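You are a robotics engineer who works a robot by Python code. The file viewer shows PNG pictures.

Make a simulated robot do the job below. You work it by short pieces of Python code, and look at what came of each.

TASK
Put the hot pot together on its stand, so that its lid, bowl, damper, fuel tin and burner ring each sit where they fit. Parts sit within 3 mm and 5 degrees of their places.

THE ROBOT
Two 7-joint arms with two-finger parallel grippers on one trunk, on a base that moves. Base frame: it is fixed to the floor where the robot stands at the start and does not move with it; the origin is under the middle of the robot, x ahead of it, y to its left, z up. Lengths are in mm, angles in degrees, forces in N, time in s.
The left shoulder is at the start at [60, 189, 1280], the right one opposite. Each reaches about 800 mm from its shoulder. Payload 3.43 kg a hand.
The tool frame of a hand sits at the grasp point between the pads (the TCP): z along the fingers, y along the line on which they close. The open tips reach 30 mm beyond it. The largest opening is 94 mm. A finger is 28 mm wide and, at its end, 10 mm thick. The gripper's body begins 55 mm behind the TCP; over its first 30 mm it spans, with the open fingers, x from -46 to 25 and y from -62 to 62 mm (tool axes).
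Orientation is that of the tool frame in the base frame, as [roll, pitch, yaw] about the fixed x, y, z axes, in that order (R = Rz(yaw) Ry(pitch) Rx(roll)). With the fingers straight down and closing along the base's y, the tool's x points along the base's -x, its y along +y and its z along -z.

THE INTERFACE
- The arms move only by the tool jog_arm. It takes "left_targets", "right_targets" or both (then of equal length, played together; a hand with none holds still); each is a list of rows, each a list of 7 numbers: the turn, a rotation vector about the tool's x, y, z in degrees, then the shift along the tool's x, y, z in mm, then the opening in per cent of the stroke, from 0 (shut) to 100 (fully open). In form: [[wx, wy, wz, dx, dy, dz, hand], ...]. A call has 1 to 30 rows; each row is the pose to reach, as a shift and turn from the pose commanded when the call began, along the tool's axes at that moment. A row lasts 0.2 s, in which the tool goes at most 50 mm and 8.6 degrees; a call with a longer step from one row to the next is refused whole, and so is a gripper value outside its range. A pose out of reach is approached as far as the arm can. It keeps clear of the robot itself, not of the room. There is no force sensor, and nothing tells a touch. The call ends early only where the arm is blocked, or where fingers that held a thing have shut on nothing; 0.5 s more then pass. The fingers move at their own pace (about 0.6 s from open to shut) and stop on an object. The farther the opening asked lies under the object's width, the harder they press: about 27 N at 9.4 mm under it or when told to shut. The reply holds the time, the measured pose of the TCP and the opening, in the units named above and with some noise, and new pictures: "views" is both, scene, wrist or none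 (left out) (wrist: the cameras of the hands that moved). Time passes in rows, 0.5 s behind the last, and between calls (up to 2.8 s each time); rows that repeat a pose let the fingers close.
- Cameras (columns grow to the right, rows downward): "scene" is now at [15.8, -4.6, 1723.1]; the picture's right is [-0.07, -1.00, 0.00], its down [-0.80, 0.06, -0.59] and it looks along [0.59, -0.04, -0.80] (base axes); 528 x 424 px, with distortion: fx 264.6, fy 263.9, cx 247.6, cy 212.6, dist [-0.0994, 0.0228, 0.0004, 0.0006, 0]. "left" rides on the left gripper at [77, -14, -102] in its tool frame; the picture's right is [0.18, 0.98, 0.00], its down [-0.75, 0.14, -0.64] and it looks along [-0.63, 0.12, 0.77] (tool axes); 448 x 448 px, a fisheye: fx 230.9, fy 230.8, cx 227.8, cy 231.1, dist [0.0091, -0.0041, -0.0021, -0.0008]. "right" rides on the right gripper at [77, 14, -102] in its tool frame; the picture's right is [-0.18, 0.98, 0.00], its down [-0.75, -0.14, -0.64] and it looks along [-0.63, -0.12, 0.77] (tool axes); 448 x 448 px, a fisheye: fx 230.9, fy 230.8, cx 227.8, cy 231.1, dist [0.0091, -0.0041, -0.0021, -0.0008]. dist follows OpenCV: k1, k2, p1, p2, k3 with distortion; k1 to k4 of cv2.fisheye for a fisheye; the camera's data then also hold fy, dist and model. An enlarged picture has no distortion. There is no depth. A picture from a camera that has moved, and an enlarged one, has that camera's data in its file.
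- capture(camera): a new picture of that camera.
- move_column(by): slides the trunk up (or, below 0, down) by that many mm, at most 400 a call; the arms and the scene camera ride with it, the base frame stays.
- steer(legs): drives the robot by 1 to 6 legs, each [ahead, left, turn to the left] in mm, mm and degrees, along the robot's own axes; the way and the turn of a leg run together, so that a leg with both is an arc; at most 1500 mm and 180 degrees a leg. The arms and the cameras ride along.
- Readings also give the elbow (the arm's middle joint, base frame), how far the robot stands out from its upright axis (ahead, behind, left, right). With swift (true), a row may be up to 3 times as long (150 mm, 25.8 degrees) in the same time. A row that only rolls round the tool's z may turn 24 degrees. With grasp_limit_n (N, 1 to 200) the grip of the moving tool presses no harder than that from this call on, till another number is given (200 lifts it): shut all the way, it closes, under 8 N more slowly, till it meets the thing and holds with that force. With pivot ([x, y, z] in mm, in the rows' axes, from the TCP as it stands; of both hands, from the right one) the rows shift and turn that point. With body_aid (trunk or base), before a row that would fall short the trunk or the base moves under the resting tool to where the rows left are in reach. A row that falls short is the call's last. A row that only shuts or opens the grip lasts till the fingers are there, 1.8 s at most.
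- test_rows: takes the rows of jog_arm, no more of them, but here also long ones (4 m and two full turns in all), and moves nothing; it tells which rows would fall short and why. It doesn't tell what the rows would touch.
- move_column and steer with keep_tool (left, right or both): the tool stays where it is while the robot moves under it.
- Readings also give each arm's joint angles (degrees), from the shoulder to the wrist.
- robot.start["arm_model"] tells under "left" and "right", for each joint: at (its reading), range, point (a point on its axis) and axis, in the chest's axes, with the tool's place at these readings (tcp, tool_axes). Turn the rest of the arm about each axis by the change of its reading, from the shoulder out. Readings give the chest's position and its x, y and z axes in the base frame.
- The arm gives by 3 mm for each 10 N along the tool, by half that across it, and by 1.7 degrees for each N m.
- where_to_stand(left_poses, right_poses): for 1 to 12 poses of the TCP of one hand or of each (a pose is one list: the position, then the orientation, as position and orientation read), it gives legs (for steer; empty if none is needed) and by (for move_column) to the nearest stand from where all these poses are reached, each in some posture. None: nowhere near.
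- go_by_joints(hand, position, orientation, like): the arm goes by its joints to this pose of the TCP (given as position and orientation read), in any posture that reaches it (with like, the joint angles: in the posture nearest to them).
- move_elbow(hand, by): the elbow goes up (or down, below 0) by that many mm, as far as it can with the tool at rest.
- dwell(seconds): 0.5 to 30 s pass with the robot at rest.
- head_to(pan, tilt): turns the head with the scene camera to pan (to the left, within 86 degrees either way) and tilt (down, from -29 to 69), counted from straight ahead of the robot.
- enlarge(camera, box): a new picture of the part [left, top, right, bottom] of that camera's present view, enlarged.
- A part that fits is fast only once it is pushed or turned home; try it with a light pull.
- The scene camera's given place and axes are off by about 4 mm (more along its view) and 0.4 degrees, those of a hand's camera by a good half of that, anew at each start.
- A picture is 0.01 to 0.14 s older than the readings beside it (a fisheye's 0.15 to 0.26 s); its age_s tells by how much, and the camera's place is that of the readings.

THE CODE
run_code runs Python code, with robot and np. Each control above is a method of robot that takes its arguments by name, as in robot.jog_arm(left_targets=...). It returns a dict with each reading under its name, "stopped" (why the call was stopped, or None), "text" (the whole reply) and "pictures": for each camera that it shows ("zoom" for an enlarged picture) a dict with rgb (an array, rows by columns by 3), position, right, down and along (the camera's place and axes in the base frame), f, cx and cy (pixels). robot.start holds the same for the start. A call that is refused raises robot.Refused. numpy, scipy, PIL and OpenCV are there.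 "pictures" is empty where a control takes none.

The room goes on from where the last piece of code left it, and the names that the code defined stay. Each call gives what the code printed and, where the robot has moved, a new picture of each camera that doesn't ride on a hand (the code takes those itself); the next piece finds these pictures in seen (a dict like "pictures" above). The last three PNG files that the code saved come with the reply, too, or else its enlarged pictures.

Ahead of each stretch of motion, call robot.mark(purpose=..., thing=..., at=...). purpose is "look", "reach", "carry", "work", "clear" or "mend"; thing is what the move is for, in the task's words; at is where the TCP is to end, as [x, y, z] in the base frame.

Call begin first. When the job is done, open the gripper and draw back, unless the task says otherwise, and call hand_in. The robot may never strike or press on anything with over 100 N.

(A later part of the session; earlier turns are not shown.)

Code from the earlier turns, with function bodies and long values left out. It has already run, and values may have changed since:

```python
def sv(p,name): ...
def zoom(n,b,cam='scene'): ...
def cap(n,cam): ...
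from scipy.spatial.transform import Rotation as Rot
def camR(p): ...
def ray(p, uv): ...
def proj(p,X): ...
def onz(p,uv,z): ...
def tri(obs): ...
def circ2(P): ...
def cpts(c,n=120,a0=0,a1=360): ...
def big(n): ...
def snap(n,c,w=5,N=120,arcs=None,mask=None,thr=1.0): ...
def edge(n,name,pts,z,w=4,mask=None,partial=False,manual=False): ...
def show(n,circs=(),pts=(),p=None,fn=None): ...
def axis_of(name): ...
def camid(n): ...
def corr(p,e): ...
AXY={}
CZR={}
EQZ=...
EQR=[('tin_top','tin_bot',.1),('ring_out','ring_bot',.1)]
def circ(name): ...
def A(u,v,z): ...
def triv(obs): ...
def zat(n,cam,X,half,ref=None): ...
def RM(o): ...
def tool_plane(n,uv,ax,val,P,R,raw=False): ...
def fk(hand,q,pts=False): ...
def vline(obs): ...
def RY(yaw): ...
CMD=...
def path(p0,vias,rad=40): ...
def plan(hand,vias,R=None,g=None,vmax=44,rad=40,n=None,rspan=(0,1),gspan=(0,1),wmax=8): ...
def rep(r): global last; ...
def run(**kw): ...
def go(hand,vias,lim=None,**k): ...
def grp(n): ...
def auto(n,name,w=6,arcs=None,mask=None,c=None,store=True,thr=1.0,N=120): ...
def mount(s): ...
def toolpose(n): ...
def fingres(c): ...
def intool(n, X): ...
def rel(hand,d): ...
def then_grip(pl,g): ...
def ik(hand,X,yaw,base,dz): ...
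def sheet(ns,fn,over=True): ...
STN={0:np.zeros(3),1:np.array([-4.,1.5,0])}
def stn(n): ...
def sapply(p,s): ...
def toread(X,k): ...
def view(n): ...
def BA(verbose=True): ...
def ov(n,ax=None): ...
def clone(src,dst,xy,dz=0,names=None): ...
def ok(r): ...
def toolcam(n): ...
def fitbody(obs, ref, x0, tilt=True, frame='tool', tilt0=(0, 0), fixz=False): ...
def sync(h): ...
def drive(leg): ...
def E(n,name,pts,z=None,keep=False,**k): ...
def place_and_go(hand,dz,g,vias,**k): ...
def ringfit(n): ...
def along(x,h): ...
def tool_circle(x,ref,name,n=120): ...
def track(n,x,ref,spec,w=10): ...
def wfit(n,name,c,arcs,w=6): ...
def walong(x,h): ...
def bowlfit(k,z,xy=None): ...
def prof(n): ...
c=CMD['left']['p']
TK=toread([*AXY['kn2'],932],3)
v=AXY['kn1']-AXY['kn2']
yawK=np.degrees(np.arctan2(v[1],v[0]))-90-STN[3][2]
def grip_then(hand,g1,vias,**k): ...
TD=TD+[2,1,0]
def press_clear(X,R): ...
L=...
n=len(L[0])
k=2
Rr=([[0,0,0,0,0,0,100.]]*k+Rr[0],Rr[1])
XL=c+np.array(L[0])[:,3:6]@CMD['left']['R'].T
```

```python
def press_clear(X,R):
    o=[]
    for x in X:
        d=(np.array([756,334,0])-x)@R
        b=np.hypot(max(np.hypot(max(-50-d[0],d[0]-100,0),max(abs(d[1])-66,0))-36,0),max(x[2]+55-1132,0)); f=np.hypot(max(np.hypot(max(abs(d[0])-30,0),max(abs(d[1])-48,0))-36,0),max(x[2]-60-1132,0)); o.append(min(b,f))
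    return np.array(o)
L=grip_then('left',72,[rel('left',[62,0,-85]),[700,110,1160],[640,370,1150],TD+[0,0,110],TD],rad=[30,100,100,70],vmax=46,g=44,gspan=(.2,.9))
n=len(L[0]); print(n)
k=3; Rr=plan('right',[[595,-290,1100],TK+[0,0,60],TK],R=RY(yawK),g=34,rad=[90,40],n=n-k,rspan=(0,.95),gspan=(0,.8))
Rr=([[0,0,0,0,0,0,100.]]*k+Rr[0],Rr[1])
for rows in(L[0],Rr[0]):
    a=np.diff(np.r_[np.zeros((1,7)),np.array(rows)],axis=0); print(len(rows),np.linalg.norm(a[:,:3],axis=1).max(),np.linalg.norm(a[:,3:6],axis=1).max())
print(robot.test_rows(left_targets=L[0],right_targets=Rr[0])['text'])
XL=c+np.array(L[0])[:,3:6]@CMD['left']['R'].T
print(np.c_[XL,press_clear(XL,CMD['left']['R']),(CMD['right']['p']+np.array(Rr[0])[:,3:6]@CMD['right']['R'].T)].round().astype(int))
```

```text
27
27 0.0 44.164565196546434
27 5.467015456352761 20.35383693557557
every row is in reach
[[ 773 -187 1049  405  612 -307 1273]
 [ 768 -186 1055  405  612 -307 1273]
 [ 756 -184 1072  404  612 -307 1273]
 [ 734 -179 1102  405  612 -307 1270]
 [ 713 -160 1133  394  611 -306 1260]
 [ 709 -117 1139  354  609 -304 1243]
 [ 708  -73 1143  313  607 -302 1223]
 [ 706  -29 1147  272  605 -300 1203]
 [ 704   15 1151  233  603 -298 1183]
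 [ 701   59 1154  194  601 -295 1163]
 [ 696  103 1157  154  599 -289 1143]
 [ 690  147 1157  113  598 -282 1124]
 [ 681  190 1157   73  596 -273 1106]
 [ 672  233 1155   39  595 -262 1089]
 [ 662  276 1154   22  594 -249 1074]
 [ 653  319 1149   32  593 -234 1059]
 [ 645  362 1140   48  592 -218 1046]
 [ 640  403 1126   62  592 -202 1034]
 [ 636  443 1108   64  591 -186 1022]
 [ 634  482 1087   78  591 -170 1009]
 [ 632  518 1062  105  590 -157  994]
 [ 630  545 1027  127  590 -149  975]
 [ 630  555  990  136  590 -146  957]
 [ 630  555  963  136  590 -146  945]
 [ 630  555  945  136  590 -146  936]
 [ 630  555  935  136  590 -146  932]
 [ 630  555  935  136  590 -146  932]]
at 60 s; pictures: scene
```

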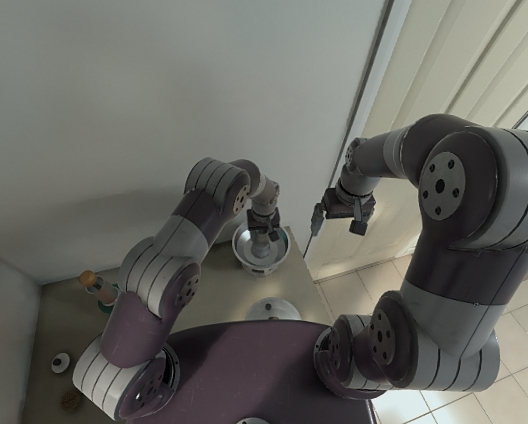

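```python
robot.mark(purpose='reach',thing='damper (left hand) and lid (right hand)',at=TD.round().tolist())
ok(run(left=L,right=Rr))
zoom('S28_b',[208,211,308,291]); zoom('L28_d',[170,110,290,230],'left'); p=cap('R28','right'); zoom('R28_l',[150,60,400,290],'right'); zoom('R28_k',[185,135,275,225],'right')
sheet(['S28_b','L28_d'],'s1.png',over=False)
```

```text
27 rows
stopped None t 66.5 chest [344.0, 9.2, 1337.0] [343.1, 8.2, -15.2]
left [633.7, 559.0, 938.2] [-179.9, -0.1, 167.5] 42.9 cmd [629.8 555.4 935. ] q [79.6, 65.5, 17.3, 78.6, -0.1, 18.6, -77.0]
right [590.0, -145.5, 933.5] [-179.9, 0.0, -93.3] 35.2 cmd [ 589.6 -146.   932. ] q [-25.6, 22.9, 82.4, 74.6, -16.8, 0.0, -59.4]
S28_b {'position': array([3.5680e+02, 9.0000e-01, 1.7812e+03]), 'right': array([-0.3305, -0.9438,  0.0017]), 'down': array([-0.7595,  0.2649, -0.5941]), 'along': array([ 0.5603, -0.1977, -0.8044]), 'f': 1379.6, 'cx': 208.6, 'cy': 9.0, 'age_s': 0.041} (425, 528, 3)
L28_d {'position': array([ 557.2,  561.4, 1038.9]), 'right': array([ 0.0351,  0.9994, -0.0016]), 'down': array([ 0.7672, -0.0259,  0.6409]), 'along': array([ 0.6405, -0.0237, -0.7676]), 'f': 761.1, 'cx': 215.1, 'cy': 451.6, 'age_s': 0.197} (448, 448, 3)
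R28 {'position': array([ 570.3, -221.1, 1035.3]), 'right': array([-0.9706,  0.2406, -0.    ]), 'down': array([0.1846, 0.7447, 0.6414]), 'along': array([ 0.1543,  0.6225, -0.7673]), 'f': 230.9, 'cx': 227.8, 'cy': 231.1, 'fy': 230.8, 'dist': array([ 0.0091, -0.0041, -0.0021, -0.0008]), 'model': 'fisheye', 'age_s': 0.203} (448, 448, 3)
R28_l {'position': array([ 570.3, -221.1, 1035.3]), 'right': array([-0.9706,  0.2406, -0.    ]), 'down': array([0.1846, 0.7447, 0.6414]), 'along': array([ 0.1543,  0.6225, -0.7673]), 'f': 267.6, 'cx': 116.5, 'cy': 345.1, 'age_s': 0.203} (448, 448, 3)
R28_k {'position': array([ 570.3, -221.1, 1035.3]), 'right': array([-0.9706,  0.2406, -0.    ]), 'down': array([0.1846, 0.7447, 0.6414]), 'along': array([ 0.1543,  0.6225, -0.7673]), 'f': 1061.1, 'cx': 212.5, 'cy': 475.6, 'age_s': 0.203} (448, 448, 3)
at 67 s; pictures: scene, R28_l.png, R28_k.png, s1.png
```

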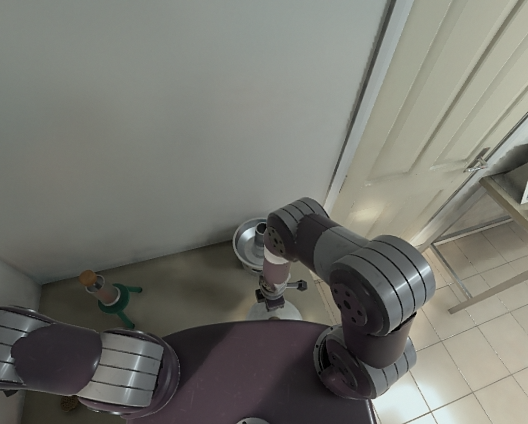

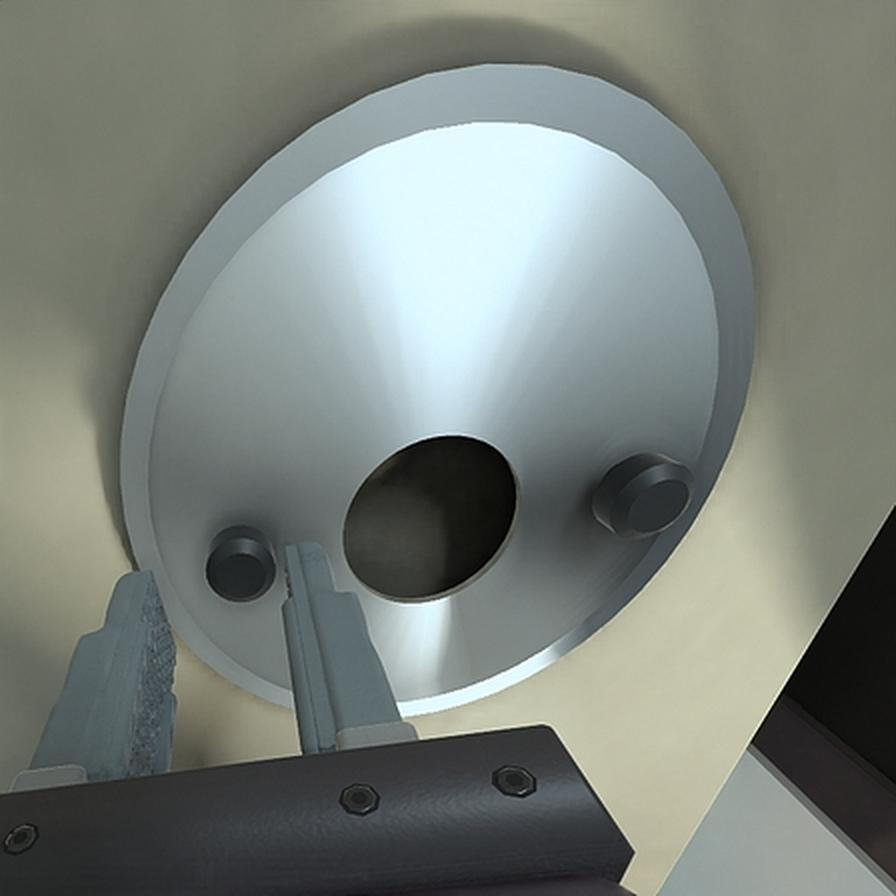

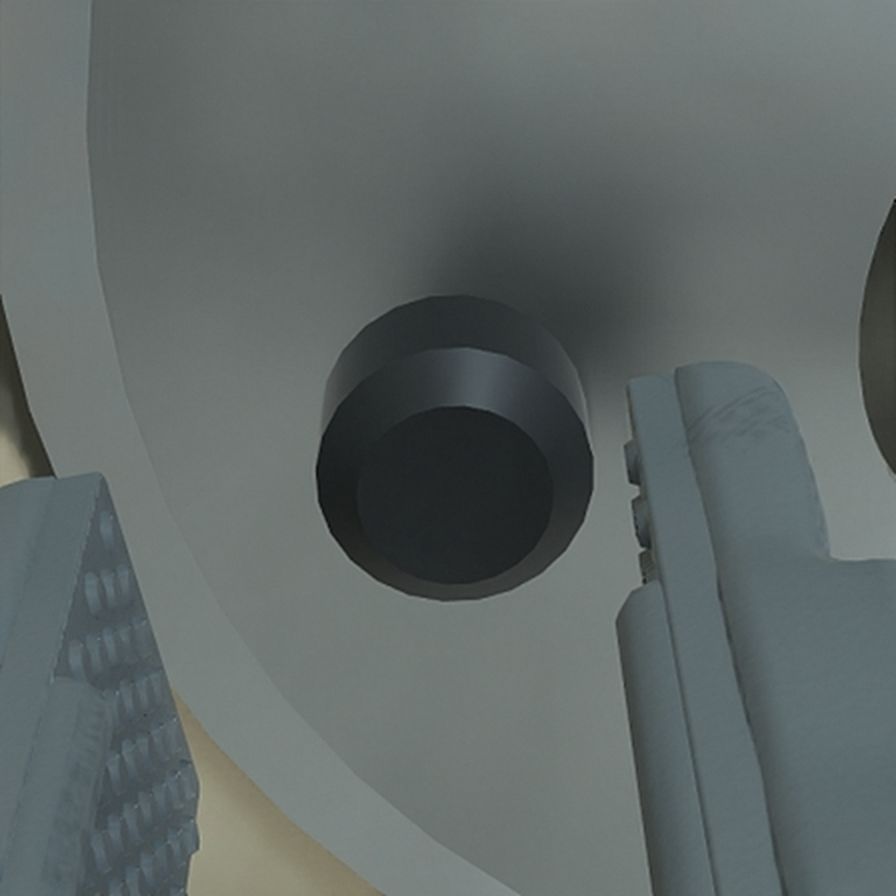

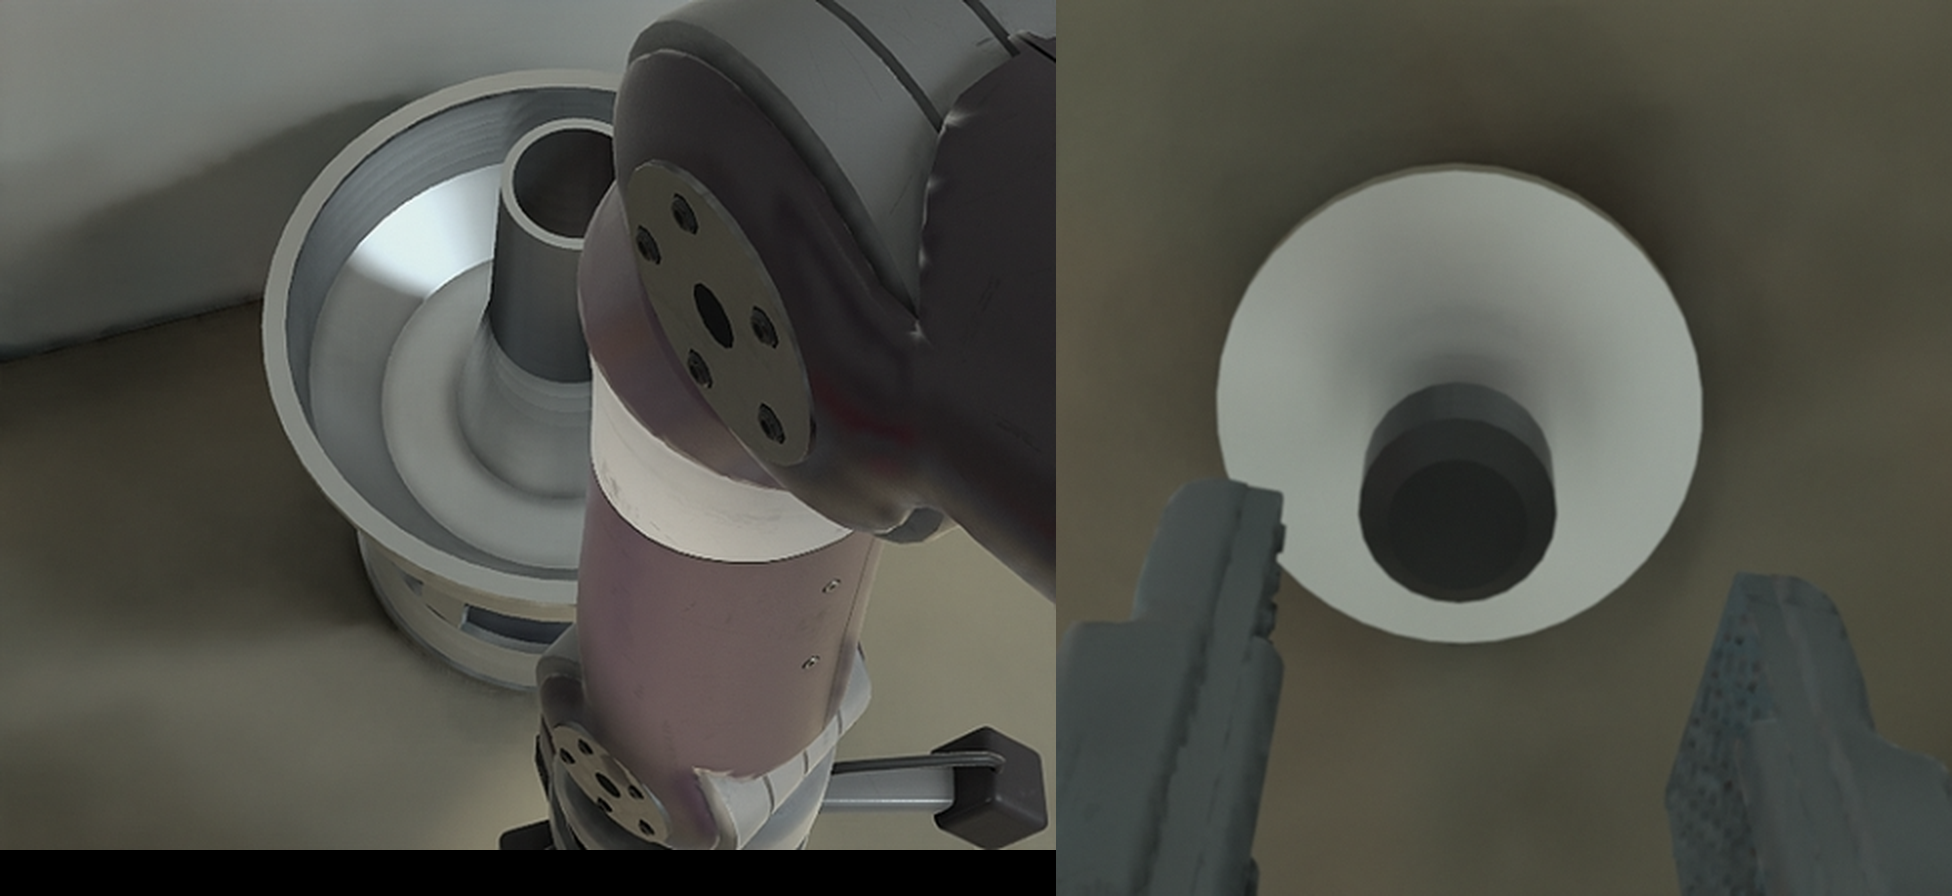

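```python
CZR['kn2_hi']=CZR['kn1_hi'].copy(); CZR['kn2_lo']=CZR['kn1_lo'].copy()
for k in('hi','lo'): EQZ.append(('kn2_'+k,'kn1_'+k,.1)); EQR.append(('kn2_'+k,'kn1_'+k,.05))
n='R28_l'
mk=lambda u,v:not(u<430 and v>560)
lo=[E(n,'lid_out',[[120,470],[180,260],[350,108],[520,64],[690,135],[757,310],[690,530],[500,697]],keep=True,mask=mk),E(n,'lid_cone',[[149,470],[200,300],[350,165],[500,121],[650,185],[719,340],[620,585],[480,688]],keep=True,mask=lambda u,v:mk(u,v) and not(u>640 and 450<v<550)),
E(n,'lid_hole',[[343,535],[380,464],[452,433],[521,490],[490,567],[410,604]],keep=True,w=2)]
n='R28_k'
ko=[E(n,'kn2_hi',[[316,475],[455,347],[594,470],[455,602]],keep=True),E(n,'kn2_top',[[358,495],[455,406],[553,493],[455,584]],keep=True),E(n,'kn2_lo',[[328,380],[375,320],[455,295],[535,318],[582,380]],keep=True,partial=True)]
n='L28_d'
do=[E(n,'damp_disc',[[160,400],[403,170],[646,405],[403,643]],keep=True,mask=lambda u,v:not(u<240 and v>470)),E(n,'damp_hi',[[303,510],[402,418],[501,510],[402,603]],keep=True),E(n,'damp_lo',[[315,440],[350,397],[403,382],[460,399],[493,440]],keep=True,partial=True)]
BA(['lid','kn2','damp','st2','rg2','tin3'])
xl=fitbody(lo,'lid_out',[0,60,78]); xk=fitbody(ko,'kn2_top',[0,0,47],tilt=False); xd=fitbody(do,'damp_top',[0,0,50],tilt=False)
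print(intool('R28_k',circ('kn2_top')[:3]).round(1),intool('L28_d',circ('damp_top')[:3]).round(1))
```

```text
R28_l lid_out z 855.6772212406206 [ 527.6 -140.4   98.5] sd 0.08 80
R28_l lid_cone z 855.5938699615099 [ 527.6 -140.4   89.5] sd 0.09 79
R28_l lid_hole z 875.1041294358866 [ 527.5 -140.6   26.8] sd 0.07 97
R28_k kn2_hi z 883.0713090332804 [ 587.  -144.2   10.9] sd 0.03 111
R28_k kn2_top z 885.9124833753265 [ 587.1 -144.1    7.7] sd 0.03 109
R28_k kn2_lo z 872.69836920539 [ 587.1 -143.9   11. ] sd 0.03 41
L28_d damp_disc z 861.2291408521395 [630.9 555.2  29.1] sd 0.04 103
L28_d damp_hi z 884.2451930609071 [630.8 555.3  10.8] sd 0.04 113
L28_d damp_lo z 874.40499912415 [630.7 555.3  10.7] sd 0.02 44
  res ('ring', 'ring_bot') 0.44
  res ('L3_stand', 'stand_seat_o') 0.46
  res ('R3_stand', 'stand_seat_o') 0.69
  res ('stand', 'stand_seat_o') 0.62
cost 189.6 {1: [-4.22, 1.16, -0.08], 2: [-2.24, 0.56, 0.06], 3: [-2.52, -0.41, 0.04], 0: [0.0, 0.0, 0.0]}
S [-3.07  2.34  1.57 -0.15 -0.41  0.22] [0.91 0.87 1.06 0.06 0.07 0.09]
L [-1.2   0.39 -3.04 -0.07  0.27  0.14] [0.35 0.35 0.78 0.04 0.06 0.07]
R [ 0.58  0.67 -0.82  0.13  0.27  0.03] [0.39 0.39 0.77 0.05 0.07 0.07]
{'L18': [-1.06, 0.27, -0.66, -0.01, -0.03, 0.01], 'L22': [0.78, -0.85, 0.42, -0.02, -0.05, -0.07], 'R22': [0.44, -0.16, 0.45, 0.04, 0.07, 0.03], 'S22': [-0.04, -0.06, -0.26, -0.0, -0.02, 0.01], 'L28': [0.05, 0.02, -0.1, 0.02, 0.0, 0.0], 'R28': [-0.58, -0.02, -0.22, 0.0, -0.07, 0.02]}
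damp [627.1 554.7] [0.9 0.7] damp_disc z862.2 r29.4 | damp_hi z885.2 r10.9 | damp_lo z875.3 r10.9 | damp_plug z849.3 r17.7 | damp_top z888.1 r7.6
kn2 [ 583.9 -145. ] [0.7 0.6] kn2_hi z884.1 r10.9 | kn2_lo z873.8 r10.9 | kn2_top z887.0 r7.7
lid [ 524.2 -141.4] [0.7 0.5] lid_cone z856.7 r89.6 | lid_hole z876.1 r26.9 | lid_out z856.8 r98.7
rg2 [ 771.5 -187.7] [1.1 0.9] rg2_in z911.6 r13.9 | rg2_out z898.6 r29.3
st2 [ 771.  -186.9] [1.1 0.8] st2_band_i z916.6 r54.0 | st2_base z853.6 r71.9 | st2_seat_o z861.2 r29.4 | st2_top_out z933.7 r57.9
tin3 [ 771.3 -187.3] [1.1 0.8] tin3_pink z896.2 r22.5
lid_out tool [-7.700e-01  6.341e+01  7.676e+01  5.000e-02 -9.000e-02] rms 0.07
kn2_top tool [-0.66  3.58 46.4 ] rms 0.04
damp_top tool [ 4.37 -4.38 48.84] rms 0.05
[-0.7  3.6 46.5] [ 4.4 -4.4 48.8]
at 67 s; pictures: none, as the robot has not moved
```

```python
robot.mark(purpose='reach',thing='lid (right hand) and damper (left hand)',at=[586,-145,904])
ok(run(left=then_grip(plan('left',[rel('left',[4.3,-4.3,14]),rel('left',[4.3,-4.3,37])],n=5,rad=8,g=36),0),right=then_grip(plan('right',[rel('right',[-.7,3.5,11]),rel('right',[-.7,3.5,28])],n=5,rad=6,g=30),0)))
zoom('R29_l',[150,60,400,290],'right')
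LS=[('lid_out',-50,130),('lid_cone',-50,70),('lid_hole',-40,120)]
xl,_=track('R29_l',np.array([0,59.8,48.5,0,0]),'lid_out',LS,w=8)
robot.mark(purpose='carry',thing='lid',at=[771,-247,1045])
ok(run(right=plan('right',[rel('right',[0,0,-20])],n=5),left=plan('left',[rel('left',[0,0,-20])],n=5)))
zoom('R30_l',[150,60,400,290],'right'); zoom('L30_d',[170,130,290,250],'left')
```

```text
6 rows
stopped None t 68.4 chest [343.9, 9.4, 1337.0] [343.1, 8.2, -15.2]
left [629.0, 555.6, 898.3] [-179.8, -0.2, 167.5] 20.7 cmd [624.7 552.1 898. ] q [79.9, 71.8, 17.7, 74.0, -0.5, 16.6, -77.0]
right [585.3, -143.3, 905.3] [179.8, -0.2, -93.3] 21.1 cmd [ 586.2 -145.1  904. ] q [-26.2, 27.7, 87.4, 64.7, -16.9, 0.4, -58.7]
R29_l {'position': array([ 566.5, -219.9, 1006.4]), 'right': array([-0.9705,  0.241 ,  0.0014]), 'down': array([0.1864, 0.7469, 0.6383]), 'along': array([ 0.1528,  0.6197, -0.7699]), 'f': 267.6, 'cx': 116.5, 'cy': 345.1, 'age_s': 0.23} (448, 448, 3)
R29_l lid_out z 856 [ 528.1 -141.7   97.5] sd 0.07 56
R29_l lid_cone z 856 [ 528.  -141.9   88.5] sd 0.06 39
R29_l lid_hole z 875 [ 527.8 -141.5   26.6] sd 0.08 42
lid_out tool [4.00e-02 5.90e+01 4.86e+01 2.10e-01 1.10e-01] rms 0.07
5 rows
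stopped None t 70.2 chest [344.0, 9.4, 1337.0] [343.1, 8.2, -15.2]
left [630.1, 553.0, 919.5] [-179.9, -0.2, 167.5] 20.7 cmd [624.7 552.1 918. ] q [79.8, 67.9, 18.2, 77.1, -0.4, 16.8, -76.9]
right [586.4, -143.6, 923.4] [179.9, -0.2, -93.3] 21.1 cmd [ 586.2 -145.1  924. ] q [-26.0, 23.2, 85.8, 70.4, -17.0, 0.5, -58.8]
R30_l {'position': array([ 566.2, -219.5, 1025.9]), 'right': array([-0.9705,  0.241 , -0.0022]), 'down': array([0.184 , 0.7468, 0.6392]), 'along': array([ 0.1557,  0.6199, -0.7691]), 'f': 267.6, 'cx': 116.5, 'cy': 345.1, 'age_s': 0.224} (448, 448, 3)
L30_d {'position': array([ 551.9,  556.6, 1020.5]), 'right': array([ 0.0353,  0.9994, -0.0035]), 'down': array([ 0.7687, -0.0248,  0.639 ]), 'along': array([ 0.6386, -0.0252, -0.7692]), 'f': 787.3, 'cx': 215.2, 'cy': 379.7, 'age_s': 0.186} (448, 448, 3)
at 70 s; pictures: scene, R29_l.png, R30_l.png, L30_d.png
```

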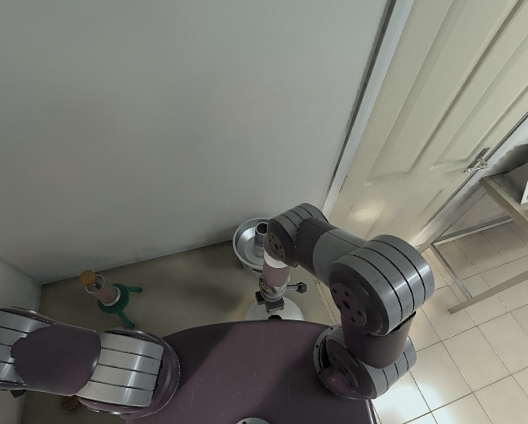

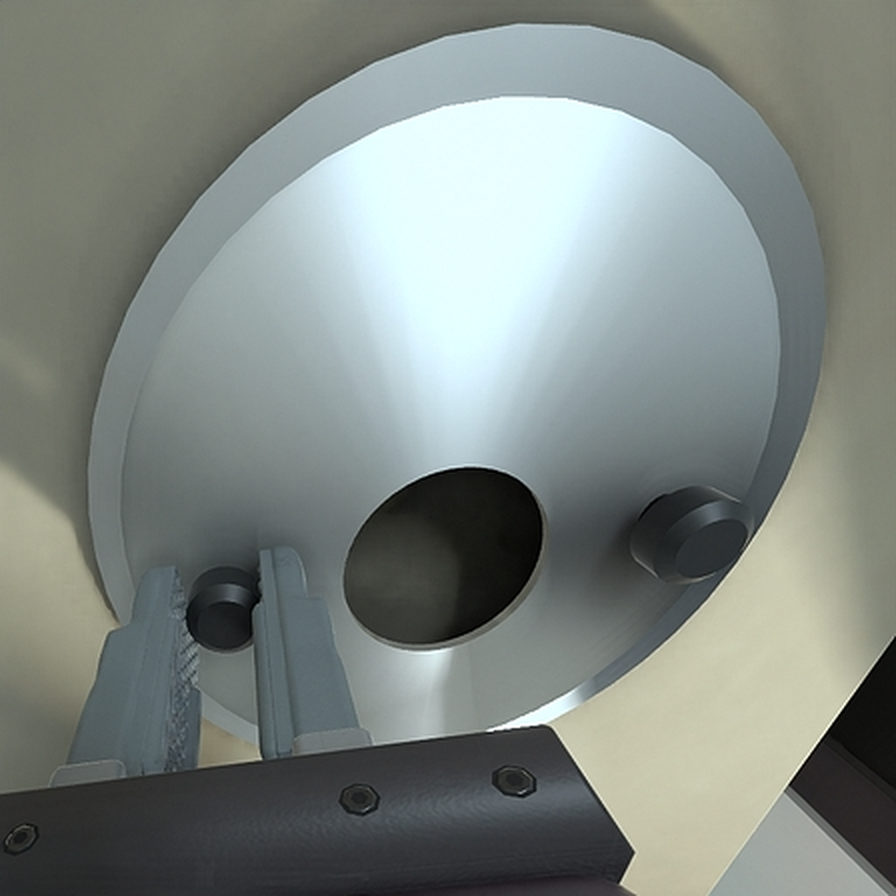

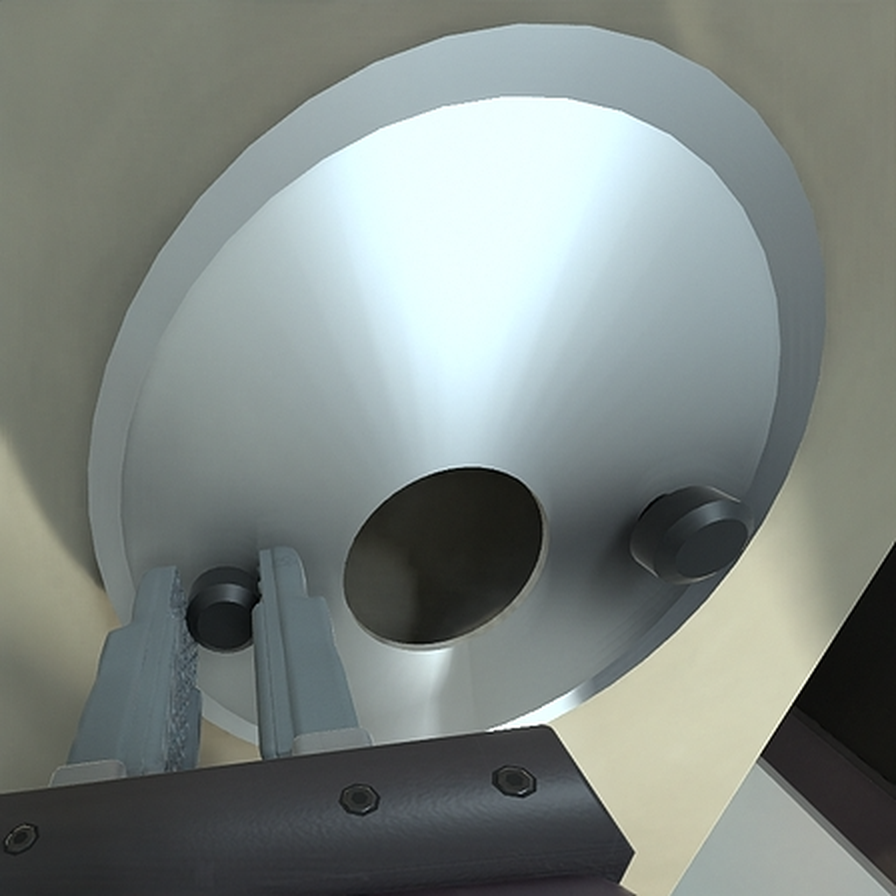

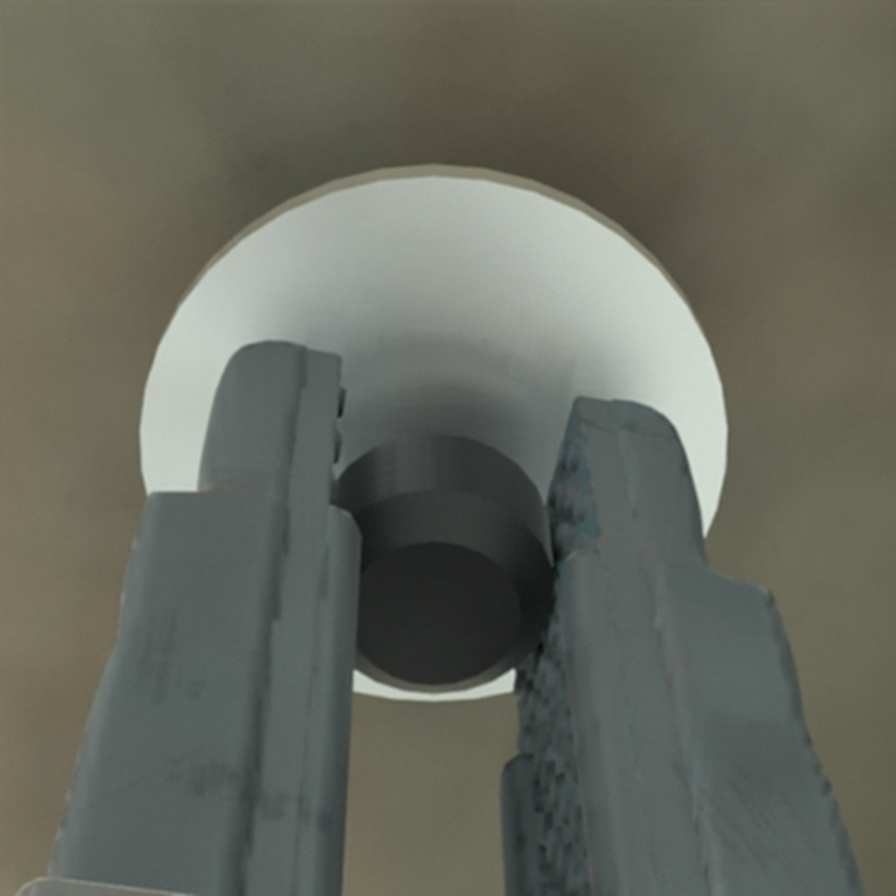

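```python
xl,_=track('R30_l',xl,'lid_out',LS,w=5)
def plan_off(hand,off,vias,**k):
    c=CMD[hand]; keep=dict(c); off=np.array(off,float); c['p']=rel(hand,off)
    try: rows,new=plan(hand,vias,**k)
    finally: CMD[hand]=keep
    for r_ in rows: r_[3:6]=[round(float(v),3) for v in np.array(r_[3:6])+off-Rot.from_rotvec(r_[:3],degrees=True).apply(off)]
    new['p']=new['p']-new['R']@off; return rows,new
off=xl[:3]; c=rel('right',off); AXW=np.array([773.,-187.]); print(c)
P=plan_off('right',off,[[c[0]+22,c[1]-4,1104],[AXW[0],AXW[1],1104],[AXW[0],AXW[1],1076]],R=RY(0),rad=[75,14],vmax=32,rspan=(.2,.9))
print(len(P[0]),robot.test_rows(right_targets=P[0])['text'])
X=np.array([CMD['right']['p']+CMD['right']['R']@(np.array(r_[3:6])+Rot.from_rotvec(r_[:3],degrees=True).apply(off)) for r_ in P[0]])
print(np.c_[X,np.hypot(*(X[:,:2]-AXW).T),np.array(P[0])[:,2]].round().astype(int))
```

```text
R30_l lid_out z 875 [ 528.4 -141.2   97.6] sd 0.09 60
R30_l lid_cone z 875 [ 528.3 -141.5   88.5] sd 0.07 39
R30_l lid_hole z 894 [ 527.9 -141.    26.6] sd 0.05 42
lid_out tool [ 0.06 59.   48.62  0.23  0.1 ] rms 0.06
[ 527.2473168  -142.0774673   875.38103912]
20 every row is in reach
[[ 528 -142  880  249    0]
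 [ 529 -142  895  248    0]
 [ 531 -143  919  246    0]
 [ 534 -143  948  243    0]
 [ 537 -144  977  240    3]
 [ 540 -144 1006  237   11]
 [ 543 -145 1035  234   19]
 [ 550 -146 1063  226   27]
 [ 567 -149 1086  210   35]
 [ 592 -154 1100  184   43]
 [ 620 -159 1104  156   51]
 [ 649 -164 1104  126   59]
 [ 677 -169 1104   97   67]
 [ 706 -175 1104   68   75]
 [ 735 -180 1104   39   83]
 [ 760 -185 1104   14   87]
 [ 773 -187 1094    0   87]
 [ 773 -187 1082    0   87]
 [ 773 -187 1076    0   87]
 [ 773 -187 1076    0   87]]
at 70 s; pictures: scene
```

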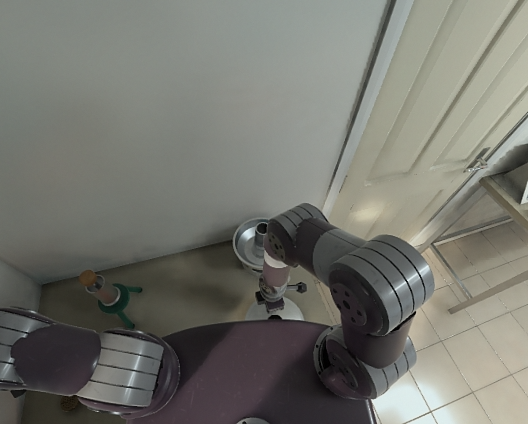

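```python
ok(run(right=P)); assert last['right_grip_width']>18
zoom('R31_l',[150,60,400,290],'right'); xl,_=track('R31_l',xl,'lid_out',LS,w=8)
zoom('R31_h',[255,150,355,250],'right'); zat('S31_b','scene',[773,-187,1030],48)
```

```text
20 rows
stopped None t 74.8 chest [344.7, 8.8, 1338.2] [343.1, 8.2, -15.2]
left [630.4, 552.9, 919.4] [-179.9, -0.2, 167.5] 20.7 cmd [624.7 552.1 918. ] q [79.8, 68.0, 18.2, 77.0, -0.4, 16.9, -77.0]
right [772.5, -245.1, 1125.6] [-179.7, -0.2, -180.0] 21.3 cmd [ 773.1 -246.  1124.6] q [-7.6, 36.3, 16.3, 92.9, -0.3, 34.5, -7.3]
R31_l {'position': array([ 695.5, -230.8, 1228.2]), 'right': array([ 0.1836,  0.983 , -0.0038]), 'down': array([ 0.755 , -0.1386,  0.6408]), 'along': array([ 0.6295, -0.1205, -0.7676]), 'f': 267.6, 'cx': 116.5, 'cy': 345.1, 'age_s': 0.21} (448, 448, 3)
R31_l lid_out z 1077 [ 770.2 -189.7   96.4] sd 0.12 55
R31_l lid_cone z 1077 [ 771.7 -189.1   89. ] sd 0.14 32
R31_l lid_hole z 1097 [ 770.3 -188.6   26.1] sd 0.05 49
lid_out tool [ 0.47 58.76 49.55  0.22  0.88] rms 0.21
R31_h {'position': array([ 695.5, -230.8, 1228.2]), 'right': array([ 0.1836,  0.983 , -0.0038]), 'down': array([ 0.755 , -0.1386,  0.6408]), 'along': array([ 0.6295, -0.1205, -0.7676]), 'f': 854.3, 'cx': -101.4, 'cy': 359.8, 'age_s': 0.21} (448, 448, 3)
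S31_b [199, 188, 319, 284]
at 75 s; pictures: scene, R31_l.png, R31_h.png, S31_b.png
```

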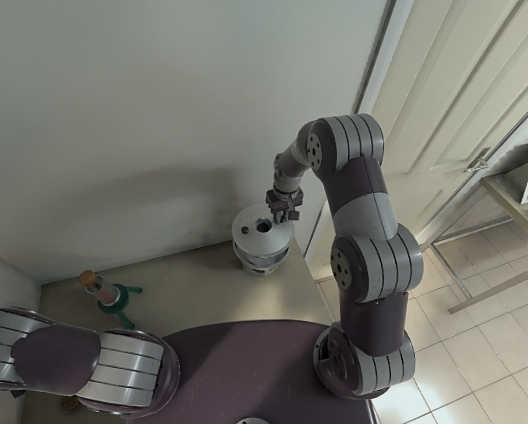

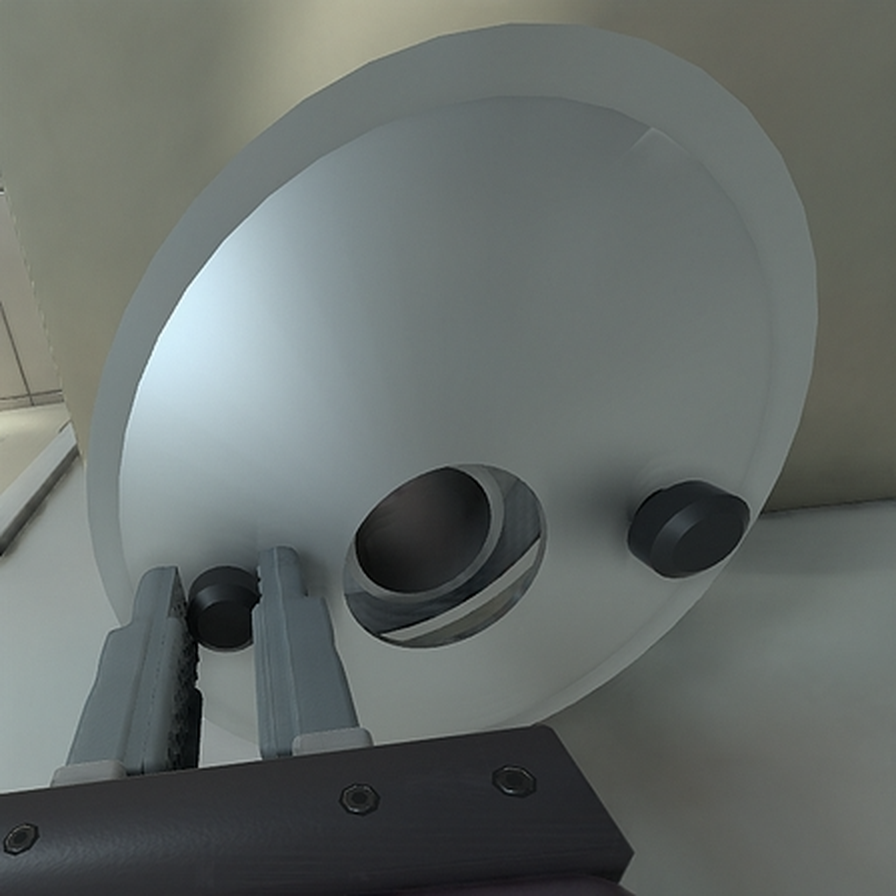

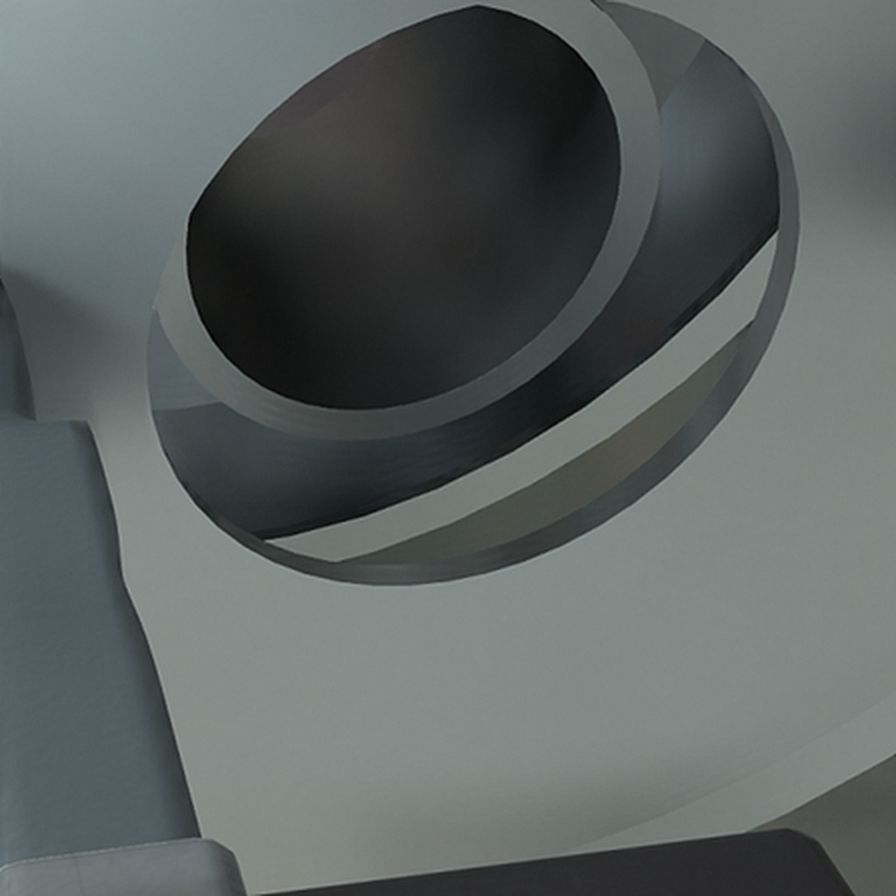

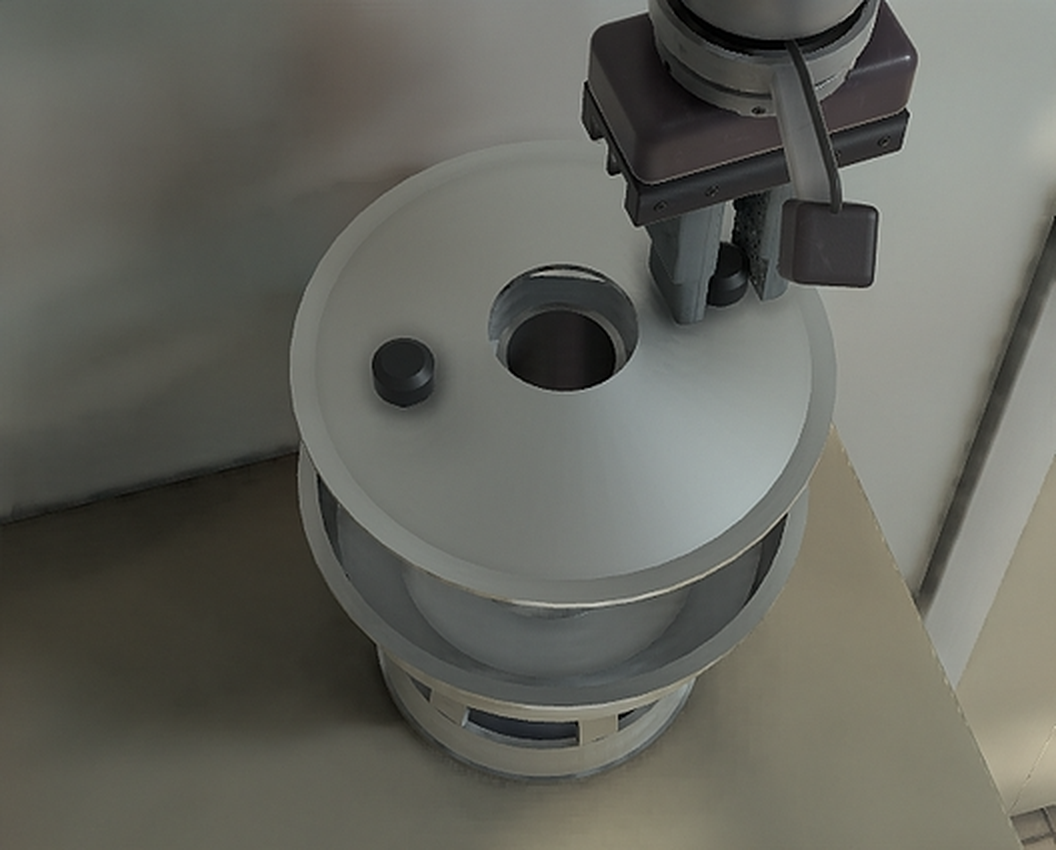

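```python
n='R31_h'
co=[E(n,'chim_in',[[187,250],[215,345],[280,397],[360,409],[480,372],[580,280],[621,165],[590,62],[530,17]],z=1075,partial=True),E(n,'chim_out',[[160,320],[215,398],[280,432],[360,440],[480,407],[600,308],[661,170]],z=1075,partial=True),
E(n,'bowl_in',[[270,540],[400,502],[500,456],[650,355],[775,233]],z=993,partial=True)]
xc=fitbody(co[:2],'chim_in',[0,59,50],tilt=False); xc2=fitbody(co,'chim_in',[0,59,50])
ho=E(n,'lid_hole',[[149,390],[190,495],[280,564],[390,585],[560,545],[720,425],[799,230],[770,100],[690,27]],z=1096,partial=True,w=3)
oo=E('R31_l','lid_out',[[87,480],[140,270],[330,80],[540,23],[720,80],[817,280],[760,515]],z=1077,partial=True)
xl=fitbody([ho,oo],'lid_out',xl[:3]); print('hole',along(xl,19.3))
print('vertical in tool',np.degrees(np.array([0,0,1])@toolpose('R31_h')[1]))
n='S31_b'
a=fitbody([E(n,'lid_out',[[290,370],[360,210],[520,142],[836,370],[780,520],[560,603],[370,535]],z=1077,mask=lambda u,v:v<470 and not(u>570 and v<300))],'lid_out',[772,-187,1076],frame='w',tilt=False,tilt0=(-.2,.9),fixz=True)
b=fitbody([E(n,'bowl_in',[[318,490],[350,585],[430,660],[560,688],[680,655],[760,580],[786,515]],z=993,partial=True),E(n,'chim_in',[[506,355],[525,320],[560,308],[598,322],[616,360]],z=1075,partial=True)],'bowl_out',[772,-187,992.5],frame='w',tilt=False,fixz=True)
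s=fitbody([E(n,'st2_base',[[381,660],[420,730],[480,767],[545,777],[620,760],[690,690]],partial=True,w=3)],'st2_base',circ('st2_base')[:3],frame='w',tilt=False,fixz=True)
```

```text
R31_h chim_in z 1075 [ 771.5 -188.2   19.8] sd 0.02 73
R31_h chim_out z 1075 [ 771.6 -188.2   23.3] sd 0.03 51
R31_h bowl_in z 993 [ 772.8 -188.2   91.5] sd 0.06 17
chim_in tool [ 0.81 59.15 50.23] rms 0.03
chim_in tool [ 0.82 59.12 50.3   0.21 -0.31] rms 0.03
R31_h lid_hole z 1096 [ 771.4 -188.5   26.7] sd 0.11 76
R31_l lid_out z 1077 [ 770.1 -189.7   96.3] sd 0.10 53
lid_out tool [ 0.43 58.75 49.25  0.34  1.02] rms 0.05
hole [ 0.54516598 59.09367721 29.94644669]
vertical in tool [  0.06417     -0.20949476 -57.29102997]
S31_b lid_out z 1077 [ 772.6 -198.3   99.5] sd 0.41 56
lid_out w [ 769.02 -187.71 1076.  ] rms 0.31
S31_b bowl_in z 993 [ 773.7 -198.6   92.8] sd 0.10 51
S31_b chim_in z 1075 [ 774.1 -198.3   20. ] sd 0.07 60
bowl_out w [ 769.82 -187.78  992.5 ] rms 0.17
S31_b st2_base z 853.6163666922985 [ 778.2 -200.7   73.6] sd 0.45 40
st2_base w [ 773.   -188.08  853.62] rms 0.56
at 75 s; pictures: none, as the robot has not moved
```

```python
off=along(xl,19.3); c=rel('right',off); R1=CMD['right']['R']@Rot.from_rotvec([-1.2,0,0],degrees=True).as_matrix()
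ok(run(right=plan_off('right',off,[c+[-.2,.1,-80]],R=R1,vmax=12,rspan=(0,.5))))
zoom('R32_l',[150,60,400,290],'right'); zoom('R32_h',[255,150,420,315],'right'); zoom('S32_b',[208,205,308,287])
```

```text
11 rows
stopped None t 77.1 chest [344.5, 9.0, 1338.3] [343.1, 8.2, -15.2]
left [630.2, 553.1, 919.4] [-179.9, -0.2, 167.5] 20.7 cmd [624.7 552.1 918. ] q [79.8, 68.0, 18.2, 77.0, -0.4, 16.8, -77.0]
right [773.0, -247.5, 1044.4] [179.0, 0.0, -180.0] 21.3 cmd [ 772.9 -246.5 1043.4] q [-6.9, 46.7, 19.8, 87.5, 2.5, 26.0, -10.6]
R32_l {'position': array([ 695.1, -233.5, 1147.1]), 'right': array([0.1822, 0.9831, 0.018 ]), 'down': array([ 0.7529, -0.1512,  0.6405]), 'along': array([ 0.6325, -0.1031, -0.7678]), 'f': 267.6, 'cx': 116.5, 'cy': 345.1, 'age_s': 0.203} (448, 448, 3)
R32_h {'position': array([ 695.1, -233.5, 1147.1]), 'right': array([0.1822, 0.9831, 0.018 ]), 'down': array([ 0.7529, -0.1512,  0.6405]), 'along': array([ 0.6325, -0.1031, -0.7678]), 'f': 426.7, 'cx': -50.7, 'cy': 219.8, 'age_s': 0.203} (448, 448, 3)
S32_b {'position': array([3.5740e+02, 8.0000e-01, 1.7813e+03]), 'right': array([-0.3305, -0.9438,  0.0018]), 'down': array([-0.7597,  0.2649, -0.5938]), 'along': array([ 0.56  , -0.1977, -0.8046]), 'f': 1352.6, 'cx': 209.9, 'cy': 38.9, 'age_s': 0.042} (425, 528, 3)
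at 77 s; pictures: scene, R32_l.png, R32_h.png, S32_b.png
```

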